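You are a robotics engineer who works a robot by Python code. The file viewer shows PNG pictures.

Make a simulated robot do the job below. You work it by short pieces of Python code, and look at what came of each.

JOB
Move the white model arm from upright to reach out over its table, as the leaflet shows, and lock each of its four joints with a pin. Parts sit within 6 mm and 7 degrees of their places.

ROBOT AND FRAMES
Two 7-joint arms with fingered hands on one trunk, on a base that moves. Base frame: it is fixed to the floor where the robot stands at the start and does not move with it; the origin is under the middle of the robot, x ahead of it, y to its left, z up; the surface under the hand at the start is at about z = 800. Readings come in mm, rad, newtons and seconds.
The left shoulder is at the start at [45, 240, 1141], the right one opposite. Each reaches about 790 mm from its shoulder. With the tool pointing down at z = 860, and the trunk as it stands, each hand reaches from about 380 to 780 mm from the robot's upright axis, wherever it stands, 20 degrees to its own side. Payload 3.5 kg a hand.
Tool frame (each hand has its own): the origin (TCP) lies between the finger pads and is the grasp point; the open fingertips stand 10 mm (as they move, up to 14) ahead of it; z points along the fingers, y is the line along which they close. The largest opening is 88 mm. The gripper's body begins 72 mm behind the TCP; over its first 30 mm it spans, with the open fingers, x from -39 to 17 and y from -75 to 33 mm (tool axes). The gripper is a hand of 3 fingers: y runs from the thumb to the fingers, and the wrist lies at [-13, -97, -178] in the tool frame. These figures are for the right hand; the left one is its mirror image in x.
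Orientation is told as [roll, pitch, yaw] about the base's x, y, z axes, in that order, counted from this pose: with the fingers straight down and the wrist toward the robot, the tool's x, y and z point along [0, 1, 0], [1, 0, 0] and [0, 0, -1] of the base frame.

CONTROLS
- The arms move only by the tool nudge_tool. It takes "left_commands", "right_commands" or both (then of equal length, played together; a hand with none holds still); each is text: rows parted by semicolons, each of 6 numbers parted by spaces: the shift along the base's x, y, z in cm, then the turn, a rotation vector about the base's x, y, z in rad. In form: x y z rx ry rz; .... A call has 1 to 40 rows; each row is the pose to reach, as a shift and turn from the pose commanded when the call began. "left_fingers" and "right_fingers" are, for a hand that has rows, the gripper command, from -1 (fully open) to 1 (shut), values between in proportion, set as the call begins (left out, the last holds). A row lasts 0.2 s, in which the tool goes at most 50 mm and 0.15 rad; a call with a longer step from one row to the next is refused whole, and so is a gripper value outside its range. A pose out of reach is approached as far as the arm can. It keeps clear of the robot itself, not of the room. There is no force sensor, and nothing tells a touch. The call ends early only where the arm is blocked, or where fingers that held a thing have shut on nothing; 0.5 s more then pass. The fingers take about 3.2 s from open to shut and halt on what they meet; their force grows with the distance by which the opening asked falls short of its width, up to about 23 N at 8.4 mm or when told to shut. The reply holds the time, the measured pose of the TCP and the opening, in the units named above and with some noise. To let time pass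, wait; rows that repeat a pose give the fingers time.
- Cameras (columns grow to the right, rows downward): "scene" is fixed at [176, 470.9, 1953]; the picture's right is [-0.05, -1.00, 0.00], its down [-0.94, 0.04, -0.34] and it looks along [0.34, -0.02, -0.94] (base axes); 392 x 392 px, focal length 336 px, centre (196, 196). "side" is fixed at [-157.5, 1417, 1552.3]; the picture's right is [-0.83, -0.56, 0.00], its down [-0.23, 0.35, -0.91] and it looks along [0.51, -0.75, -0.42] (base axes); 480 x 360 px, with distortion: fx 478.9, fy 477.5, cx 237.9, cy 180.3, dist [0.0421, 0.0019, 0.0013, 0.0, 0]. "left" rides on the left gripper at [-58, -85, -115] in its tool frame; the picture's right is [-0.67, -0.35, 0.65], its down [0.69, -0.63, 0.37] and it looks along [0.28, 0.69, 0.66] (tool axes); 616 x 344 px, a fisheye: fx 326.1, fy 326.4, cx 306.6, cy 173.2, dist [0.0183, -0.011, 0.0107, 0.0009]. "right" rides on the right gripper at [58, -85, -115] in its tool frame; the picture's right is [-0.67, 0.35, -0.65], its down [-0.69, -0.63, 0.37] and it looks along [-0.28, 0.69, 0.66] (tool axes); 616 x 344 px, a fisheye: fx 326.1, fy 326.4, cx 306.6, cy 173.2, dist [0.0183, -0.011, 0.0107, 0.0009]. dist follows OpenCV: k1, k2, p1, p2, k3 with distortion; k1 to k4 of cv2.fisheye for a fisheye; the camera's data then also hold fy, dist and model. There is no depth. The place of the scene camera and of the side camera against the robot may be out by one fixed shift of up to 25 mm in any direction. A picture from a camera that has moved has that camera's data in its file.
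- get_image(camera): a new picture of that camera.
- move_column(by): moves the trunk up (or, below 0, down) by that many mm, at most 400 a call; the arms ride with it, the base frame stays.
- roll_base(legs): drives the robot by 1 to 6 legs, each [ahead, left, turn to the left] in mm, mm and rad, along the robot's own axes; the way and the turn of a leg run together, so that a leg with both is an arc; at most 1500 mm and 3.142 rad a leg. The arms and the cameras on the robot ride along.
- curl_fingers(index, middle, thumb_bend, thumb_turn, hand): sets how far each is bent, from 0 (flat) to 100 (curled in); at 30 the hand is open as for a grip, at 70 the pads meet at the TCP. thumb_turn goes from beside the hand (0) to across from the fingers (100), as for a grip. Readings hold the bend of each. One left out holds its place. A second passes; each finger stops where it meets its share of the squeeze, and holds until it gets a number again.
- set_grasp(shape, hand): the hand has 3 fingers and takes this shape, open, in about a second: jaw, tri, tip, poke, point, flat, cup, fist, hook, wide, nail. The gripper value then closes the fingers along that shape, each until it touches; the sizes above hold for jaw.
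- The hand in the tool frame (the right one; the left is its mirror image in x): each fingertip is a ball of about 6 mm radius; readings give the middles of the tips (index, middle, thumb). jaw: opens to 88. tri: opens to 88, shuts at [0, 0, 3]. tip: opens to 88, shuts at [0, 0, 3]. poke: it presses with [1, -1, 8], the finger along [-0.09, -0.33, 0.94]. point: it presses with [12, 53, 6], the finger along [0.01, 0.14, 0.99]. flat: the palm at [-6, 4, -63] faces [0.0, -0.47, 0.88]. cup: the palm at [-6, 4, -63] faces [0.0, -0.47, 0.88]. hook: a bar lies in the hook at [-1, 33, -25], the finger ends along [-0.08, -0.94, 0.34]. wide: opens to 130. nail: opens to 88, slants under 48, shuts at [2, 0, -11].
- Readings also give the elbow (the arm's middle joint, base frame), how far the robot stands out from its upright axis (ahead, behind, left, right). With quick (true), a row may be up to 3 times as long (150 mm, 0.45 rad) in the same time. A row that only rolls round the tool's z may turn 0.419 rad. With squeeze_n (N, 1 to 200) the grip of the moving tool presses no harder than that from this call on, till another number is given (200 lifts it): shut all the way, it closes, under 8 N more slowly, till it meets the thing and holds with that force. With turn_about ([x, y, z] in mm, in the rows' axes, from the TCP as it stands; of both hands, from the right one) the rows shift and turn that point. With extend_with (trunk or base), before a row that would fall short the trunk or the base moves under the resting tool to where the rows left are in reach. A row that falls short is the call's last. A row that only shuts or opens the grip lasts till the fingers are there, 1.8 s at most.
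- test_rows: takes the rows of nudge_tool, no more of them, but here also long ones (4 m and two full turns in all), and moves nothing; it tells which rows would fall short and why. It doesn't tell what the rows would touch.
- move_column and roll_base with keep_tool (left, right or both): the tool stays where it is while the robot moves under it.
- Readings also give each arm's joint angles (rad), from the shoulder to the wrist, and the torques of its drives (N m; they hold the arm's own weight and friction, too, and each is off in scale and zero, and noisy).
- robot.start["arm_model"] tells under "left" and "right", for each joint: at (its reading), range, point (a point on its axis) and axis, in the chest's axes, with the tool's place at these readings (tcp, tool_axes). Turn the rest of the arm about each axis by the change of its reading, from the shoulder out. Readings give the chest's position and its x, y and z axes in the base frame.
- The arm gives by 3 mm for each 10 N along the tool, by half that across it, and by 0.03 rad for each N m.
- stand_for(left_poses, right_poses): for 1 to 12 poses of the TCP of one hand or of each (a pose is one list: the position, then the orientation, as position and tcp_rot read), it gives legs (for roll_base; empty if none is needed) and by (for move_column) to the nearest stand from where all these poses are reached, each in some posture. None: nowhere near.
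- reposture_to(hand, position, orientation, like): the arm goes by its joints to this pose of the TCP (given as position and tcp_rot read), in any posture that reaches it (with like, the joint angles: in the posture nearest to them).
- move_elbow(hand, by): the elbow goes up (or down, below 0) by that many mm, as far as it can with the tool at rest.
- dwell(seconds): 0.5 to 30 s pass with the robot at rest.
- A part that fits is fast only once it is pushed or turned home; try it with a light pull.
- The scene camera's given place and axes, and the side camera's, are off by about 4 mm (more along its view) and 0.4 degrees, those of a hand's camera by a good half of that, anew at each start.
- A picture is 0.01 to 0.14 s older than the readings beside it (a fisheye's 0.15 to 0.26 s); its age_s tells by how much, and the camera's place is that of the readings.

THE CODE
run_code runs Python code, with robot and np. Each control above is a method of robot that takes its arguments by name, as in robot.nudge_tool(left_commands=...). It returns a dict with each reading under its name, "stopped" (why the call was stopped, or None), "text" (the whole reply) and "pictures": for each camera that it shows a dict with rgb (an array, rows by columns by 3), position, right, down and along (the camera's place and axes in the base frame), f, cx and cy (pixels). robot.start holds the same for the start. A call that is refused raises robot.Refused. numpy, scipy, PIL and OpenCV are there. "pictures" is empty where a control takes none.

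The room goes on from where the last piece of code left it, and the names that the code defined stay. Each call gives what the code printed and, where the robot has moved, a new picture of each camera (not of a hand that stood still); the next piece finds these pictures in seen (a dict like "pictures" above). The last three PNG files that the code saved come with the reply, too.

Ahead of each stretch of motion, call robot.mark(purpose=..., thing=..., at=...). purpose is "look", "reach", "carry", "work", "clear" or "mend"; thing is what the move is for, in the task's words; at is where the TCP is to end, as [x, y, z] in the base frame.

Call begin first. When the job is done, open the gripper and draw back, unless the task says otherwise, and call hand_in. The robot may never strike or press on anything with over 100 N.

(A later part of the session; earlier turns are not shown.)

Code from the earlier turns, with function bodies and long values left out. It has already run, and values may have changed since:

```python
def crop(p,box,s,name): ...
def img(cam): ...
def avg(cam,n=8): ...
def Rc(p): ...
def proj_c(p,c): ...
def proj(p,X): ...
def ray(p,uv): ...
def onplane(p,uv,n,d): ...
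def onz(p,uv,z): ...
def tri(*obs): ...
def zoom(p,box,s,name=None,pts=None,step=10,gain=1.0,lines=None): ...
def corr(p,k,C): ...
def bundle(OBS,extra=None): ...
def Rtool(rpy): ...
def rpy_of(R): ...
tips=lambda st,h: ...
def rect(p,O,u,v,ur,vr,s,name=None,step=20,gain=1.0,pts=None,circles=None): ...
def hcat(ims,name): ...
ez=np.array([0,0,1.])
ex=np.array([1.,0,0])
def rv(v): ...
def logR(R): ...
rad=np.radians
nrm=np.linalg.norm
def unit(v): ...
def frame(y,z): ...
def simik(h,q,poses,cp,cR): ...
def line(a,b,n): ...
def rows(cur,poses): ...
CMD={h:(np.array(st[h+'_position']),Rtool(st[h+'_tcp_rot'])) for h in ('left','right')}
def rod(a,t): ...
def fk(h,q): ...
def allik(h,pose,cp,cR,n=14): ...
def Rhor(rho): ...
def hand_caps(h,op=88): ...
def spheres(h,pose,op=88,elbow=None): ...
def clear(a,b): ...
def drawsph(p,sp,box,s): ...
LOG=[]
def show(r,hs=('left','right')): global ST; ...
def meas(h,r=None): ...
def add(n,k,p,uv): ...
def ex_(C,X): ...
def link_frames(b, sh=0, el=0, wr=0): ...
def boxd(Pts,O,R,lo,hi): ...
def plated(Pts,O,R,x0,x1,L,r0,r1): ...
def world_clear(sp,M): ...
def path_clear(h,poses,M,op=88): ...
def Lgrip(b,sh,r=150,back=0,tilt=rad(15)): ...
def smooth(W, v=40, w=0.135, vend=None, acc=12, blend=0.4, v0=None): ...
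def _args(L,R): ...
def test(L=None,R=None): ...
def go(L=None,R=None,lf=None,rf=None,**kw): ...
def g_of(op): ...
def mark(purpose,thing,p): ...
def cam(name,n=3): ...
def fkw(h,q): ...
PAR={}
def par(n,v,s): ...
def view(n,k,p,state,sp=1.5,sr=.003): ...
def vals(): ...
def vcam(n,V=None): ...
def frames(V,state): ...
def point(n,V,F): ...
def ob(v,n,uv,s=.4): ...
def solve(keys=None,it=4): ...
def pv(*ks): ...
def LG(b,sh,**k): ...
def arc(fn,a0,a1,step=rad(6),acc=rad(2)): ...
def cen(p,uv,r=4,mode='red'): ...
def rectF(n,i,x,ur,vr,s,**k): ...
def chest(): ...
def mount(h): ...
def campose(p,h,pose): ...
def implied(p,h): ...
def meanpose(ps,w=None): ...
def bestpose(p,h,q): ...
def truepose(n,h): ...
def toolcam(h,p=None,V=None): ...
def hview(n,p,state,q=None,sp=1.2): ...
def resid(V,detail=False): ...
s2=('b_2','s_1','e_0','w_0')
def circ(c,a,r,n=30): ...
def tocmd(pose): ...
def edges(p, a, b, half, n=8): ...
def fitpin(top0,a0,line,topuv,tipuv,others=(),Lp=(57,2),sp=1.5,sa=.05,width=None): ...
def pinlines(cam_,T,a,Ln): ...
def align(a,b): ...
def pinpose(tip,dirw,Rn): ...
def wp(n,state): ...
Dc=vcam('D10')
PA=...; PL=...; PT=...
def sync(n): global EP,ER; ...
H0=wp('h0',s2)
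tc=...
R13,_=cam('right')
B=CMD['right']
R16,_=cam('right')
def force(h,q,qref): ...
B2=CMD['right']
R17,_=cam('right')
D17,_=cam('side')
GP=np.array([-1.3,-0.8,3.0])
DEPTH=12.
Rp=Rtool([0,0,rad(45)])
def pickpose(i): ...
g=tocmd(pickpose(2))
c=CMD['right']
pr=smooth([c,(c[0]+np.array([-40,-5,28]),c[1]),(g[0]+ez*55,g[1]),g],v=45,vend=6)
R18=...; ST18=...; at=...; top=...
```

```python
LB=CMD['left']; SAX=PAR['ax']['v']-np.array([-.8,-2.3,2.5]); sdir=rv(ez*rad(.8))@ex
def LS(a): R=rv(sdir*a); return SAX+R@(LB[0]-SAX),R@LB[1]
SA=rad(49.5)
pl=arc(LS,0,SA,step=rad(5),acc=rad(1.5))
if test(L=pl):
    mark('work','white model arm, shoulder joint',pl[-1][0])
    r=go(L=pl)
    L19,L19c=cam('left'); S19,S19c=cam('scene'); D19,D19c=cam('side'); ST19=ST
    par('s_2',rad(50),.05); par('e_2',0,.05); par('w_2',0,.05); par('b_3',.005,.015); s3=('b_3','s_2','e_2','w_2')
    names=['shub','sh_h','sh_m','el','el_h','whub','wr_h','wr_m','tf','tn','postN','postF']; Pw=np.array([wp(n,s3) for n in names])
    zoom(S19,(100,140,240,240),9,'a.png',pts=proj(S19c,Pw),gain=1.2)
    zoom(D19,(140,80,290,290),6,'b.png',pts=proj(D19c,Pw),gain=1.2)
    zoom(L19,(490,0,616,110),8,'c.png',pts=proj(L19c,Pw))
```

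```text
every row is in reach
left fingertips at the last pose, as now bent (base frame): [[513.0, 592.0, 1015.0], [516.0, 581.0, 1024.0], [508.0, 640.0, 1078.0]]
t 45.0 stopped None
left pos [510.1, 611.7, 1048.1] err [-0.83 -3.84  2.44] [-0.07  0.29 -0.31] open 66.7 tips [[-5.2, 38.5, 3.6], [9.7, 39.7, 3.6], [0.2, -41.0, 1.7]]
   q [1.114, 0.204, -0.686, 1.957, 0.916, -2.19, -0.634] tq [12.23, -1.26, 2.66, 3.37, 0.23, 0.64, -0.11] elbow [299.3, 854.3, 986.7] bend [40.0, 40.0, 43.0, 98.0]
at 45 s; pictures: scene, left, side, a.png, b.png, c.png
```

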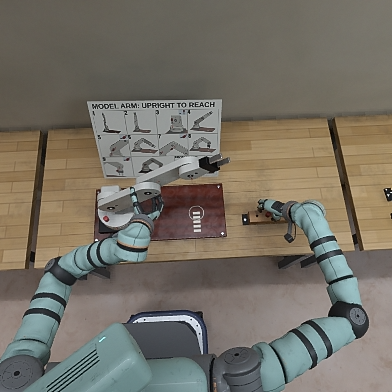

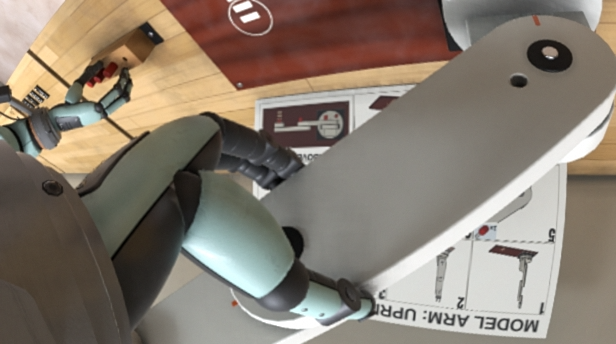

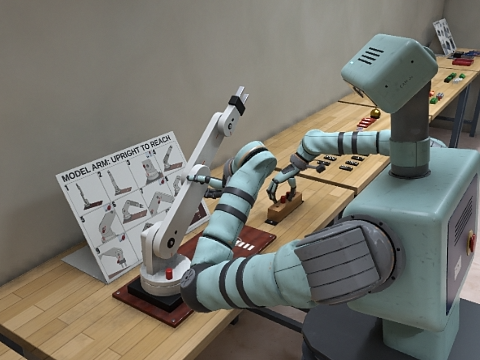

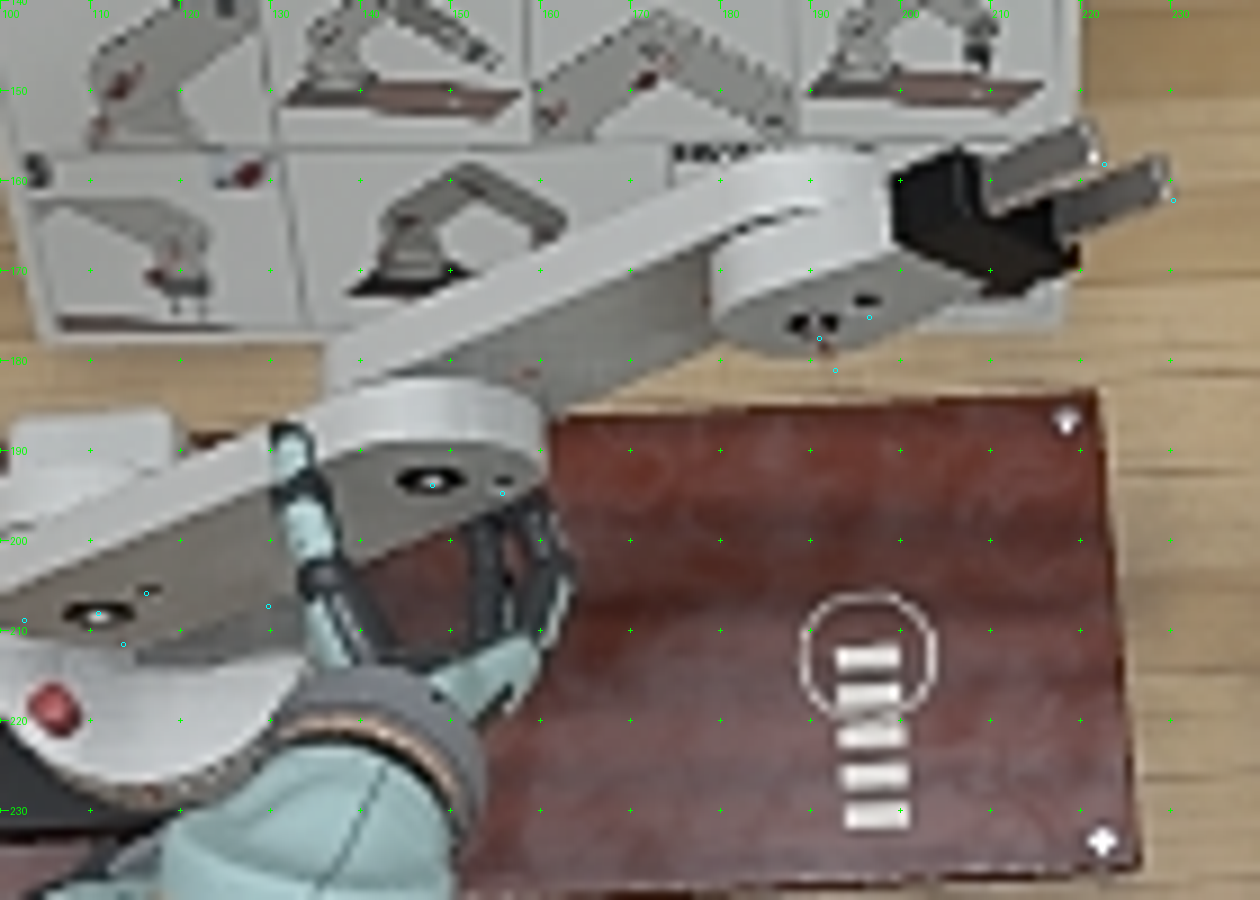

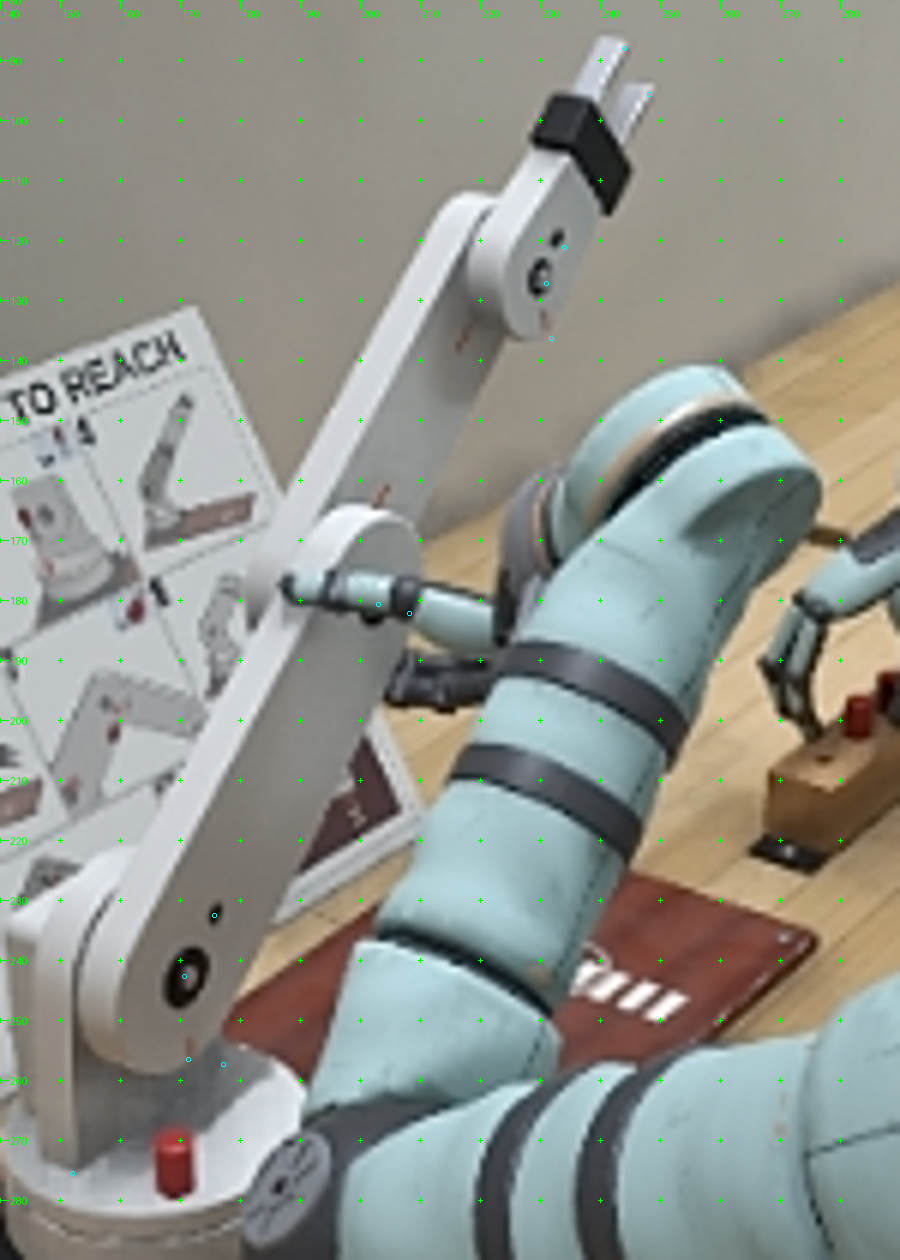

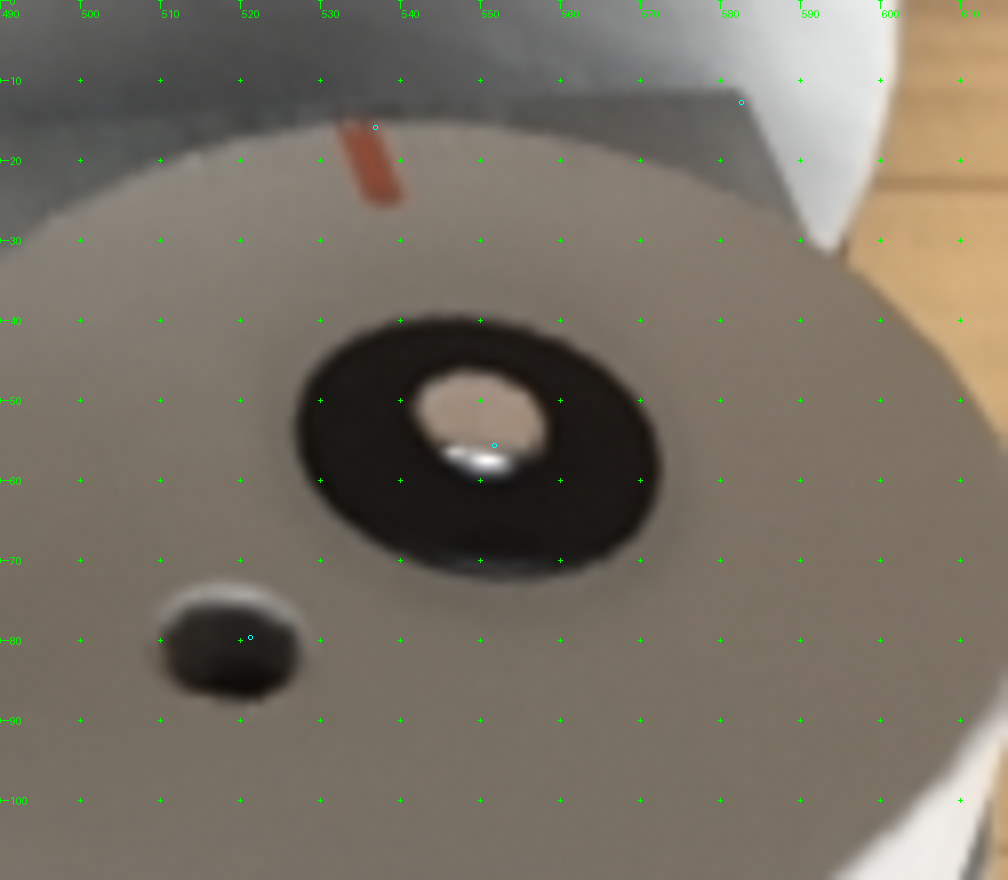

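```python
view('S19','S',S19,s3); view('D19','D',D19,s3); hview('L19',L19,s3); hview('R18',R18,s2,ST18)
for n,uv in dict(shub=(110.9,208.2),sh_h=(116.6,205.7),el=(147.8,193.3),el_h=(156,193.6),whub=(190.4,175.9),wr_h=(196.3,173.5),tf=(221.3,155.8),tn=(229.3,160)).items(): ob('S19',n,uv,.4)
for n,uv in dict(shub=(171,242.7),sh_h=(175.9,232.4),whub=(230,126),wr_h=(232.8,119.9),tf=(242.2,86.6),tn=(246.7,94.3)).items(): ob('D19',n,uv,.4)
for n,uv in dict(shub=(549.8,55.9),sh_h=(518.4,80.4),sh_m=(534.4,15.2),postF=(582.8,11.1),FR=cen(L19,(239.5,85),4,'bright'),b1=cen(L19,(250,17.5),5,'bright')).items(): ob('L19',n,uv,.7)
for n,uv in dict(p2=(305.6,234.8),rk1=(264.8,177.8),NR=cen(R18,(156,26),7,'bright'),FR=cen(R18,(330,76),4,'bright')).items(): ob('R18',n,uv,.6)
PAR['e_2']['s'][:]=.005; PAR['w_2']['s'][:]=.005
solve(); pv('b_3','s_2','e_2','w_2','ma','rh','LL','ax','nf','yaw','p2')
print([(v,n,np.round(e,1)) for v,n,e in resid(vals(),True) if v[1:] in('18','19') and nrm(e)>.6])
tp=sync('R18'); print(pickpose(2)[0]-tp[0])
zoom(L19,(40,20,170,140),8,'a.png',gain=1.2)
```

```text
rms 0.5170337786512984
b_3 [1.07] +- [0.14]
s_2 [49.43] +- [0.19]
e_2 [-0.08] +- [0.26]
w_2 [-0.07] +- [0.27]
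ma [49.96 70.32 59.93] +- [0.47 0.92 1.07]
rh [26.74 24.32 18.99] +- [0.29 0.57 0.71]
LL [169.87 160.52 111.31] +- [0.53 0.61 0.6 ]
ax [521.54 729.61 950.48] +- [0.73 0.59 0.63]
nf [20.1] +- [0.37]
yaw [0.27] +- [0.11]
p2 [483.29 217.1  863.26] +- [0.83 0.61 0.7 ]
[('L19', 'sh_h', array([ 0.7, -0.1])), ('L19', 'postF', array([-0.6,  0.4])), ('R18', 'NR', array([ 0.3, -0.7]))]
sync [-0.22  0.14  1.27] [ 0.14  0.26 -0.04]
[ 0.6  -0.79 -0.2 ]
at 45 s; pictures: a.png
```

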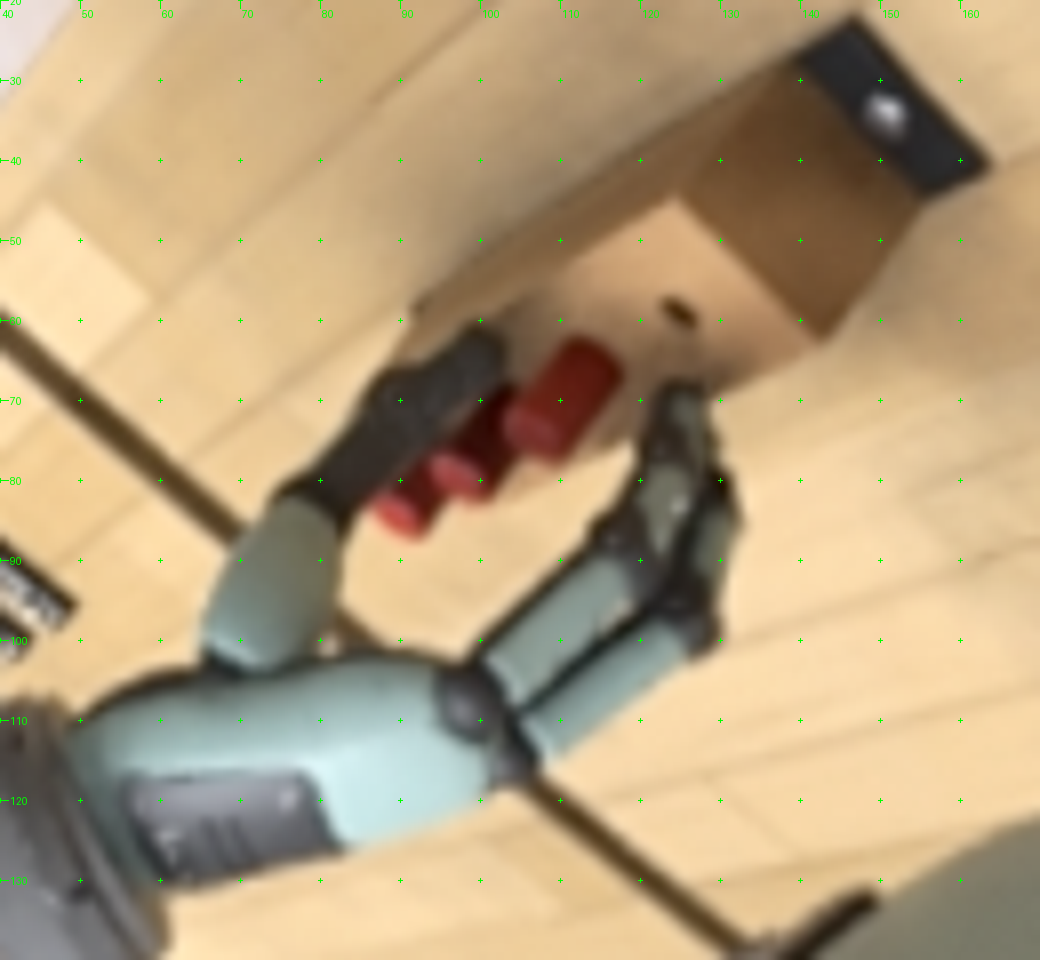

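```python
def LSB(a,b): p,R=LS(a); Rb=rv(ez*b); return SAX+Rb@(p-SAX),Rb@R
tl_=LSB(rad(50.0),rad(-1.1))
G2=tocmd(pickpose(2))
mark('reach','second pin',G2[0])
r=go(L=line(CMD['left'],tl_,3),R=[G2]*3,rf=1,squeeze_n=11)
R20,_=cam('right'); S20,_=cam('scene'); D20,_=cam('side'); L20,_=cam('left'); T=np.array(ST['right_fingertips']); ST20=ST
tc=toolcam('right')
zoom(R20,(220,160,380,320),6,'a.png',lines=[proj(tc,circ(top+at*d,at,8)) for d in (0.5,21.5)],pts=proj(tc,T),gain=1.5)
sN=(0,rad(50),0,0); Pw=np.array([wp(n,sN) for n in names])
zoom(S20,(100,140,240,240),9,'b.png',pts=proj(vcam('S0'),Pw),gain=1.2)
PT,PA,PL=top.copy(),at.copy(),57.5
HS=wp('sh_h',sN); print(HS)
NIN=rv(ez*PAR['yaw']['v'][0])@ex
EP=np.array([.5,1.,.3]); ER=np.eye(3)
for rho in (0,15):
    pre=tocmd(pinpose(HS-NIN*10,NIN,Rhor(rho)))
    pr=smooth([G2,(G2[0]+ez*75,G2[1]),(pre[0]+np.array([-40,-45,-10]),pre[1]),pre],v=45,vend=5,v0=4,blend=.35)
    print(len(pr),pre[0],path_clear('right',pr[4:]+[(pre[0]+ex*47,pre[1])],sN,12),min(clear(spheres('right',p,12),spheres('left',CMD['left'],70,np.array(ST['left_elbow']))) for p in pr))
    test(R=pr+[(pre[0]+ex*47,pre[1])])
    print([o[0] for o in simik('right',ST['right_joint angles'],pr,*chest())[::4]])
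print(np.array([p+R@(PT+PA*PL) for p,R in pr]).round())
```

```text
t 46.1 stopped None
left pos [508.0, 611.6, 1045.6] err [-0.69 -3.33  0.96] [ 0.08  0.07 -0.03] open 66.8 tips [[-5.1, 38.9, 3.4], [9.7, 39.5, 3.3], [-0.2, -42.6, 1.7]]
   q [1.112, 0.213, -0.695, 1.965, 0.916, -2.182, -0.649] tq [11.96, -1.29, 3.18, 3.16, 0.01, 0.34, 0.01] elbow [303.4, 855.9, 984.6] bend [40.0, 39.0, 41.0, 98.0]
right pos [483.3, 217.9, 853.8] err [ 0.15 -0.55  0.81] [-0.18  0.02 -0.01] open 6.6 tips [[5.9, 10.3, 4.4], [-9.7, 10.1, 4.2], [-0.5, -13.7, 2.7]]
   q [0.59, 1.356, -0.564, 1.506, 2.11, -1.045, -0.471] tq [8.97, 12.98, 5.07, 1.24, 0.22, 0.19, 0.08] elbow [135.5, 109.3, 1083.6] bend [65.0, 66.0, 65.0, 100.0]
[501.54 709.03 967.66]
25 [442.53 708.56 966.06] {'upper': (2, 2, 21), 'post': (23, 2, 21)} (29, 7, 20)
every row is in reach
right fingertips at the last pose, as now bent (base frame): [[494.0, 718.0, 961.0], [493.0, 719.0, 975.0], [493.0, 695.0, 966.0]]
[array([ 0.58,  1.34, -0.54,  1.5 ,  2.1 , -1.07, -0.45]), array([ 0.58,  1.38, -0.4 ,  1.56,  2.12, -1.22, -0.33]), array([ 0.45,  1.41, -0.32,  2.01,  1.64, -0.94, -0.14]), array([ 0.47,  1.09, -0.46,  2.39,  0.79, -1.09,  0.15]), array([ 0.51,  0.66, -0.83,  2.41,  0.09, -1.16, -0.07]), array([ 0.61,  0.42, -1.05,  2.2 , -0.31, -1.02, -0.23]), array([ 0.7 ,  0.32, -1.03,  2.05, -0.27, -1.  , -0.24])]
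26 [442.54 708.19 965.9 ] {'upper': (2, 2, 22), 'post': (23, 2, 22)} (17, 7, 20)
every row is in reach
right fingertips at the last pose, as now bent (base frame): [[494.0, 716.0, 959.0], [493.0, 720.0, 972.0], [493.0, 695.0, 969.0]]
[array([ 0.58,  1.34, -0.54,  1.5 ,  2.1 , -1.07, -0.45]), array([ 0.58,  1.38, -0.4 ,  1.56,  2.12, -1.22, -0.33]), array([ 0.49,  1.41, -0.34,  1.98,  1.7 , -1.01, -0.17]), array([ 0.56,  1.18, -0.5 ,  2.36,  0.97, -1.13,  0.1 ]), array([ 0.65,  0.78, -0.83,  2.45,  0.4 , -1.37, -0.05]), array([ 0.73,  0.51, -1.11,  2.3 ,  0.  , -1.32, -0.3 ]), array([ 0.84,  0.36, -1.09,  2.09,  0.01, -1.25, -0.37])]
[[484. 217. 808.]
 [484. 217. 816.]
 [484. 217. 827.]
 [484. 217. 842.]
 [484. 218. 861.]
 [483. 230. 877.]
 [483. 248. 882.]
 [482. 269. 884.]
 [482. 292. 887.]
 [481. 318. 891.]
 [481. 348. 895.]
 [479. 378. 900.]
 [478. 409. 906.]
 [476. 440. 912.]
 [474. 472. 918.]
 [472. 504. 924.]
 [468. 536. 931.]
 [465. 569. 938.]
 [461. 599. 944.]
 [457. 625. 950.]
 [455. 649. 955.]
 [461. 673. 960.]
 [472. 687. 963.]
 [482. 698. 965.]
 [488. 705. 967.]
 [491. 708. 967.]]
at 46 s; pictures: scene, right, side, a.png, b.png
```

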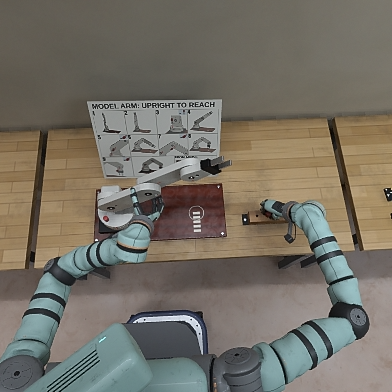

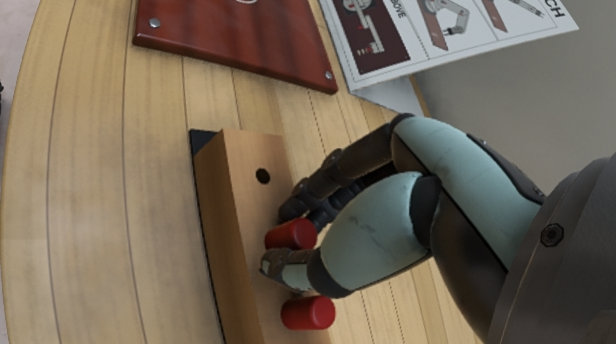

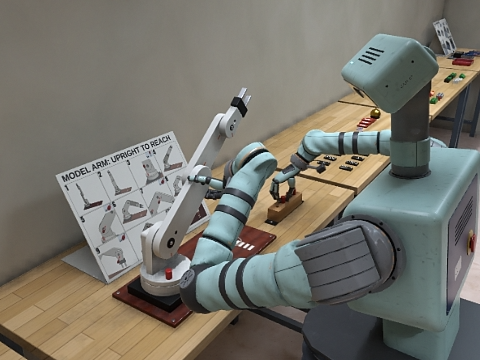

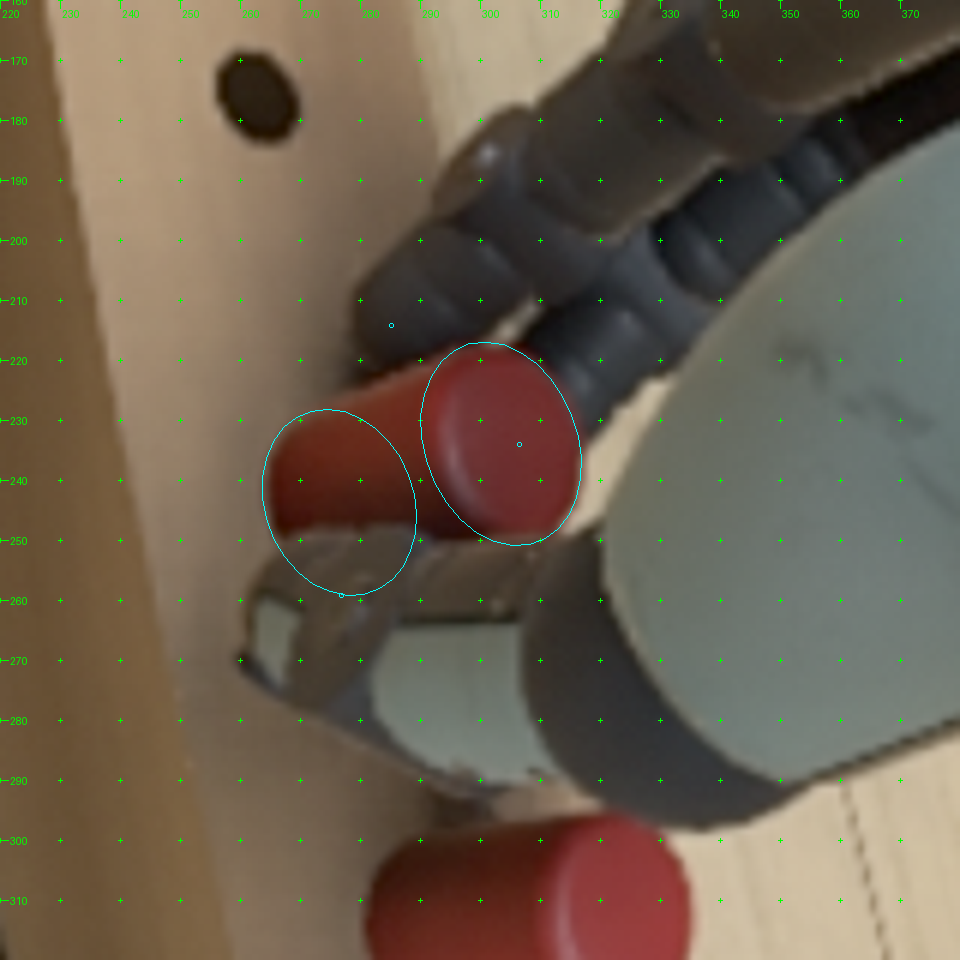

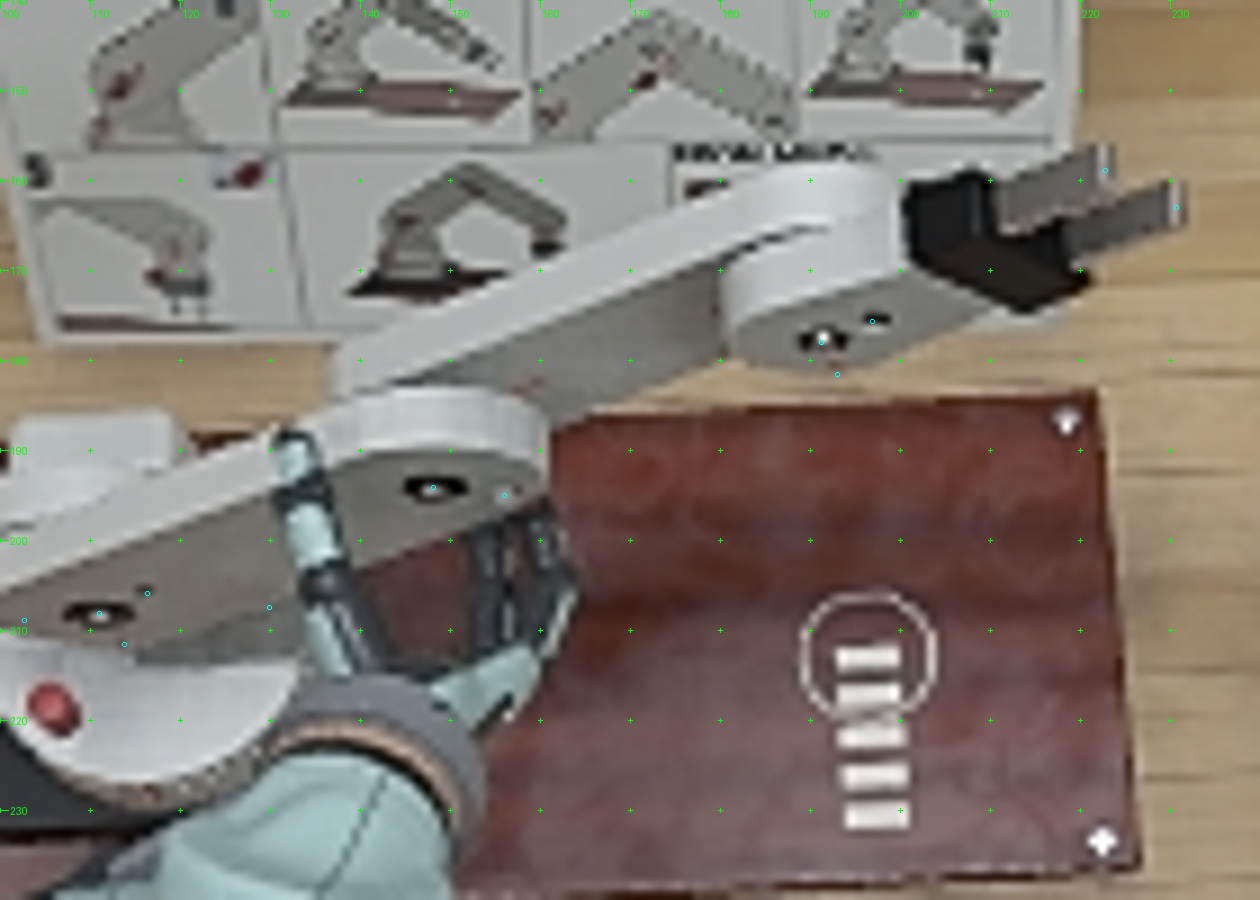

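```python
pre=tocmd(pinpose(HS-NIN*10,NIN,Rhor(0)))
pr=smooth([G2,(G2[0]+ez*78,G2[1]),(pre[0]+np.array([-30,-50,-15]),pre[1]),pre],v=45,vend=5,v0=4,blend=.33)
mark('carry','second pin, to the shoulder joint',pre[0])
r=go(R=pr)
R21,R21c=cam('right'); S21,_=cam('scene'); D21,_=cam('side'); L21,L21c=cam('left'); ST21=ST
nn=['shub','sh_h','sh_m','postN','postF','m0','mf','NL','pl']; Pw=np.array([wp(n,sN) for n in nn]); print(dict(zip(nn,proj(R21c,Pw).round(1).tolist())))
zoom(R21,(60,130,340,344),5,'a.png',lines=pinlines(tc,PT,PA,PL),pts=proj(R21c,Pw),gain=1.3)
m=meas('right')
zoom(L21,(440,0,616,120),7,'b.png',lines=pinlines(L21c,m[0]+m[1]@PT,m[1]@PA,PL),pts=proj(L21c,Pw))
hcat([zoom(D21,(160,215,215,265),12),zoom(S21,(95,195,145,245),12)],'c.png')
```

```text
t 51.6 stopped None
right pos [442.4, 709.4, 967.1] err [-0.13  0.84  1.04] [0.34 0.22 0.08] open 5.9 tips [[5.6, 5.8, 3.7], [-10.2, 8.0, 2.4], [0.8, -11.7, 2.4]]
   q [0.763, 0.356, -1.079, 2.061, -0.269, -1.058, -0.14] tq [9.62, -0.82, 3.61, 4.09, -0.41, 0.04, 0.0] elbow [228.1, 337.3, 910.1] bend [68.0, 68.0, 64.0, 100.0]
{'shub': [228.5, 214.8], 'sh_h': [232.8, 256.9], 'sh_m': [182.8, 173.3], 'postN': [85.7, 195.1], 'postF': [173.7, 112.7], 'm0': [155.7, 86.2], 'mf': [136.2, 66.1], 'NL': [197.2, -47.9], 'pl': [185.9, -0.2]}
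at 52 s; pictures: scene, right, side, a.png, b.png, c.png
```

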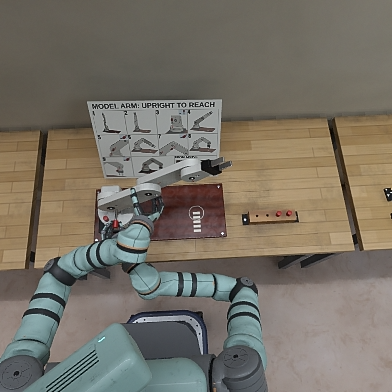

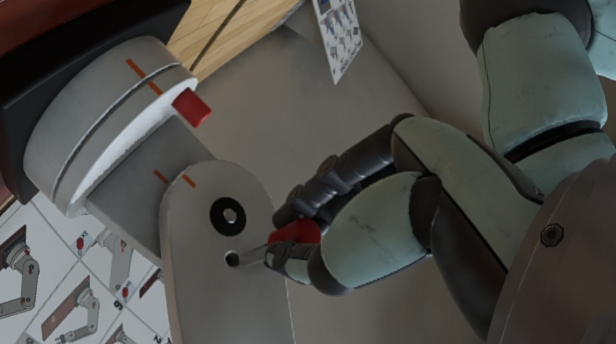

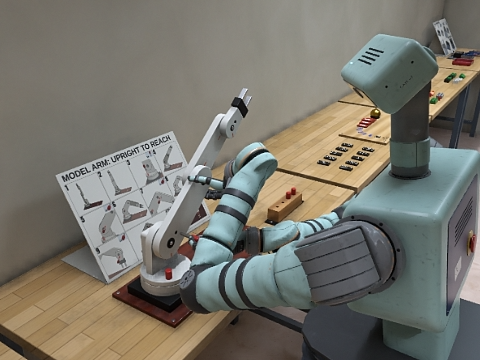

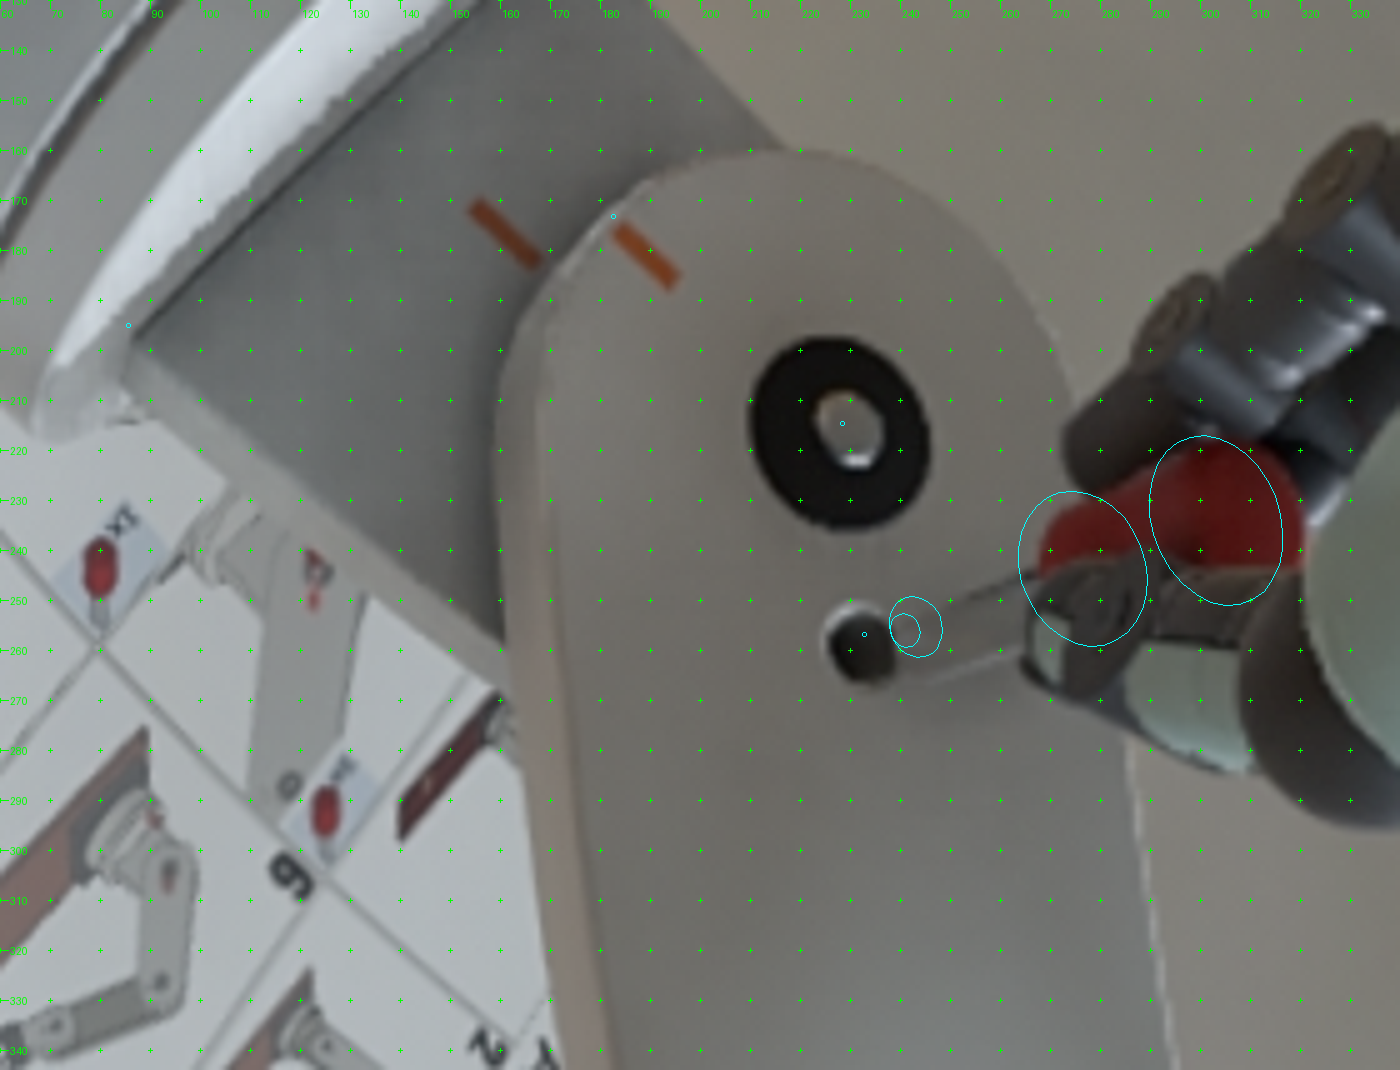

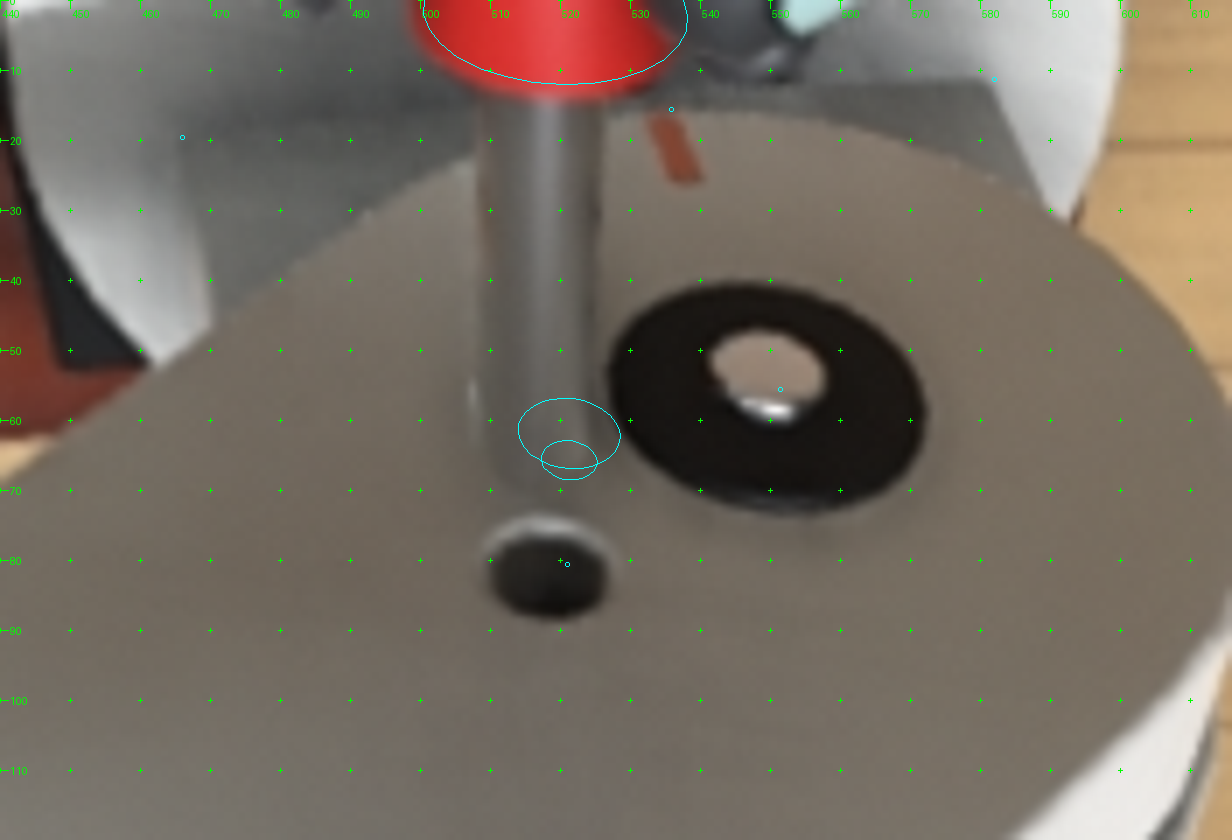

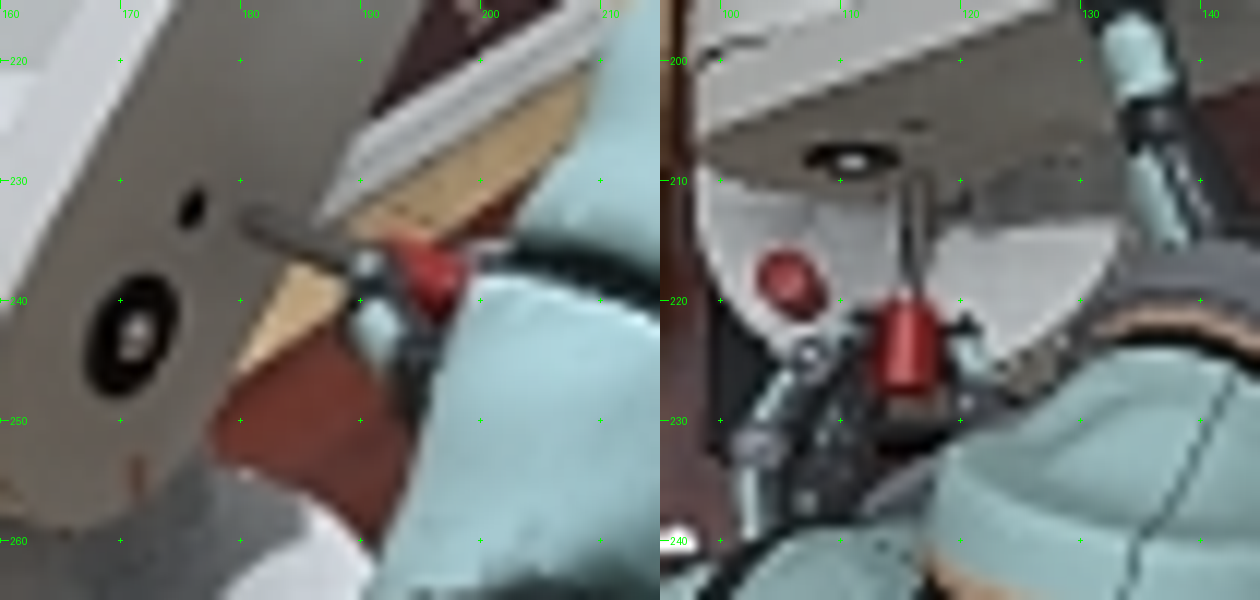

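```python
par('b_4',0,.01); par('s_4',rad(50),.01); s4=('b_4','s_4','e_2','w_2')
hview('R21',R21,s4); hview('L21',L21,s4); view('S21','S',S21,s4); view('D21','D',D21,s4); view('S20','S',S20,s4)
par('shf',PAR['ax']['v']+np.array([2,0,-45]),[1,.3,3])
for n,uv,s_ in (('shub',(227.8,216.7),.5),('sh_h',(232.5,258.8),.5),('sh_m',(183.4,175.4),.6),('postN',(85.2,199.2),1),('m0',cen(R21,(155,88),8),1),('mf',cen(R21,(135.5,68),12),1),('shf',(161.2,176.7),.5)): ob('R21',n,uv,s_)
for n,uv in dict(shub=(549.6,56.8),sh_h=(518.3,81),sh_m=(534.4,16),postF=(581,11.7)).items(): ob('L21',n,uv,.5)
for n,uv in dict(shub=(110.9,208.2),el=(148.4,194.2),whub=(191.4,177.7),wr_h=(197.3,175.4),tf=(222.6,158.6),tn=(230.6,162.7)).items(): ob('S20',n,uv,.4)
solve(); pv('b_4','s_4','ma','rh','shf','ax','cR','cL')
print([(v,n,np.round(e,1)) for v,n,e in resid(vals(),True) if v[1:] in('21',)])
tp=sync('R21'); Lc=vcam('L21'); Sc=vcam('S21'); Dc=vcam('D21'); tc=toolcam('right')
EL=edges(L21,(517.3,18),(516.8,55),8.7); print([(c.round(1).tolist(),round(w,1)) for c,w in EL])
E=edges(R21,(251,257.3),(262,253),7,4); print([(c.round(1).tolist(),round(w,1)) for c,w in E])
PT,PA,PL=fitpin(top,at,[c for c,w in E],(307.8,234.5),None,[(Lc,tp,'line',c,.6) for c,w in EL]+[(Sc,tp,'line',(115.5,224),.3),(Sc,tp,'line',(116.1,212),.3),(Sc,tp,11,(115.5,223.8),.5),(Dc,tp,'line',(184,234.6),.4)],Lp=(57.5,.3),sp=2,sa=.1)
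HS=wp('sh_h',s4); print('world axis',tp[1]@PA,'tip',tp[0]+tp[1]@(PT+PA*PL),'hole',HS)
hcat([zoom(R21,(215,205,330,280),7,lines=pinlines(tc,PT,PA,PL),gain=1.5),zoom(L21,(490,0,550,95),7,lines=pinlines(Lc,tp[0]+tp[1]@PT,tp[1]@PA,PL))],'a.png')
```

```text
rms 0.5185740785893346
b_4 [0.15] +- [0.15]
s_4 [50.18] +- [0.19]
ma [49.85 70.34 59.92] +- [0.36 0.91 1.07]
rh [26.71 24.31 19.09] +- [0.22 0.56 0.65]
shf [523.05 729.69 902.41] +- [0.83 0.28 0.65]
ax [521.62 729.21 950.6 ] +- [0.64 0.46 0.54]
cR [ 0.95 -0.55 -0.88  0.03  0.22 -0.14] +- [0.44 0.47 0.69 0.1  0.09 0.08]
cL [ 0.65  0.21 -2.68  0.15 -0.08  0.17] +- [0.52 0.52 0.75 0.11 0.11 0.1 ]
[('R21', 'shub', array([0.4, 0. ])), ('R21', 'sh_h', array([-0.,  0.])), ('R21', 'sh_m', array([-0.6, -0.1])), ('R21', 'postN', array([ 0.2, -1.5])), ('R21', 'm0', array([-0.1,  0.4])), ('R21', 'mf', array([-0. ,  0.2])), ('R21', 'shf', array([-0.1,  0.2])), ('L21', 'shub', array([-0.2, -0.6])), ('L21', 'sh_h', array([0.3, 0.4])), ('L21', 'sh_m', array([-0. ,  0.2])), ('L21', 'postF', array([-0.1, -0.1]))]
sync [0.41 0.67 0.67] [0.32 0.17 0.01]
[([517.3, 18.0], np.float64(18.3)), ([517.3, 23.3], np.float64(17.6)), ([517.0, 28.6], np.float64(17.8)), ([517.1, 33.9], np.float64(16.9)), ([517.1, 39.1], np.float64(16.6)), ([516.5, 44.4], np.float64(16.1)), ([517.9, 49.7], np.float64(18.8)), ([517.4, 55.0], np.float64(18.9))]
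[([251.0, 257.3], np.float64(12.8)), ([254.6, 255.7], np.float64(13.6)), ([258.3, 254.3], np.float64(13.6)), ([262.3, 253.8], np.float64(15.5))]
top [-2.84 -0.54 -9.55] axis [-0.01 -0.03  1.  ] dev deg 2.0 L 57.5 tip [-3.65 -2.38 47.92] res [-0.8  0.1 -0.3  0.1  0.3 -0.   0.2  0.7  0.6 -1.9  0.1  0.4 -0.2 -0.2  0.5  0.4  0.4  1.3 -1.1 -0.4 -1.  -1.2  0.6 -0.1 -0.6]
world axis [ 1.   -0.03  0.01] tip [490.89 707.06 970.23] hole [501.65 708.56 967.7 ]
at 52 s; pictures: a.png
```

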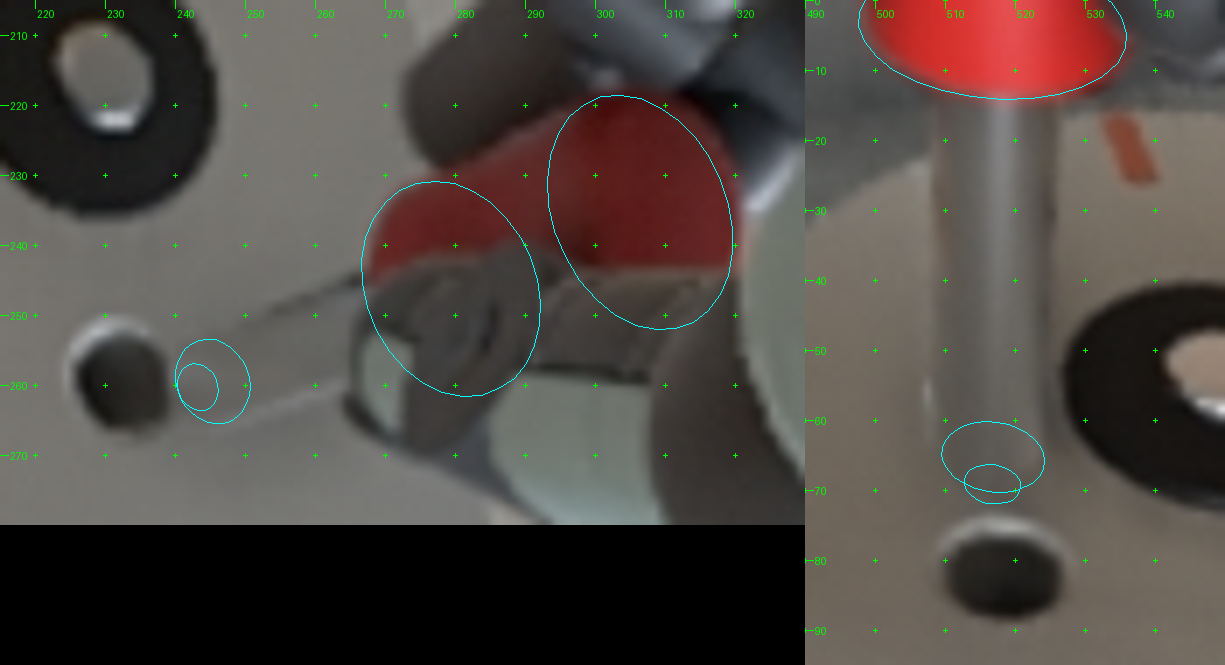

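```python
def inspose(H,d,Rn): return tocmd(pinpose(H+NIN*d,NIN,Rn))
Rn=tp[1]; HI=HS+np.array([0,0,-.3])
mark('work','second pin, into the shoulder joint',inspose(HI,35.5,Rn)[0])
r=go(R=[inspose(HI,d,Rn) for d in (-8,-4,0,5,11,17,22,25)])
R22,_=cam('right'); L22,_=cam('left')
hcat([zoom(R22,(215,205,330,280),7,lines=pinlines(tc,PT,PA,PL),gain=1.5),zoom(L22,(480,0,570,100),7,lines=[proj(Lc,circ(HS-NIN*d,NIN,8)) for d in (0.5,10.5)])],'a.png')
print(force('right',ST,ST21))
```

```text
t 53.5 stopped None
right pos [476.6, 710.2, 962.4] err [-1.61  1.56 -1.37] [-0.01  0.14 -0.25] open 4.0 tips [[5.6, 5.8, 3.7], [-10.2, 8.0, 2.4], [0.4, -13.0, 3.1]]
   q [0.829, 0.387, -1.047, 1.963, -0.236, -0.934, -0.134] tq [10.12, 0.72, 3.48, 3.61, -0.14, 0.23, 0.1] elbow [241.6, 329.6, 923.1] bend [69.0, 68.0, 66.0, 100.0]
[ 2.07  1.99 -1.53]
at 53 s; pictures: scene, right, side, a.png
```

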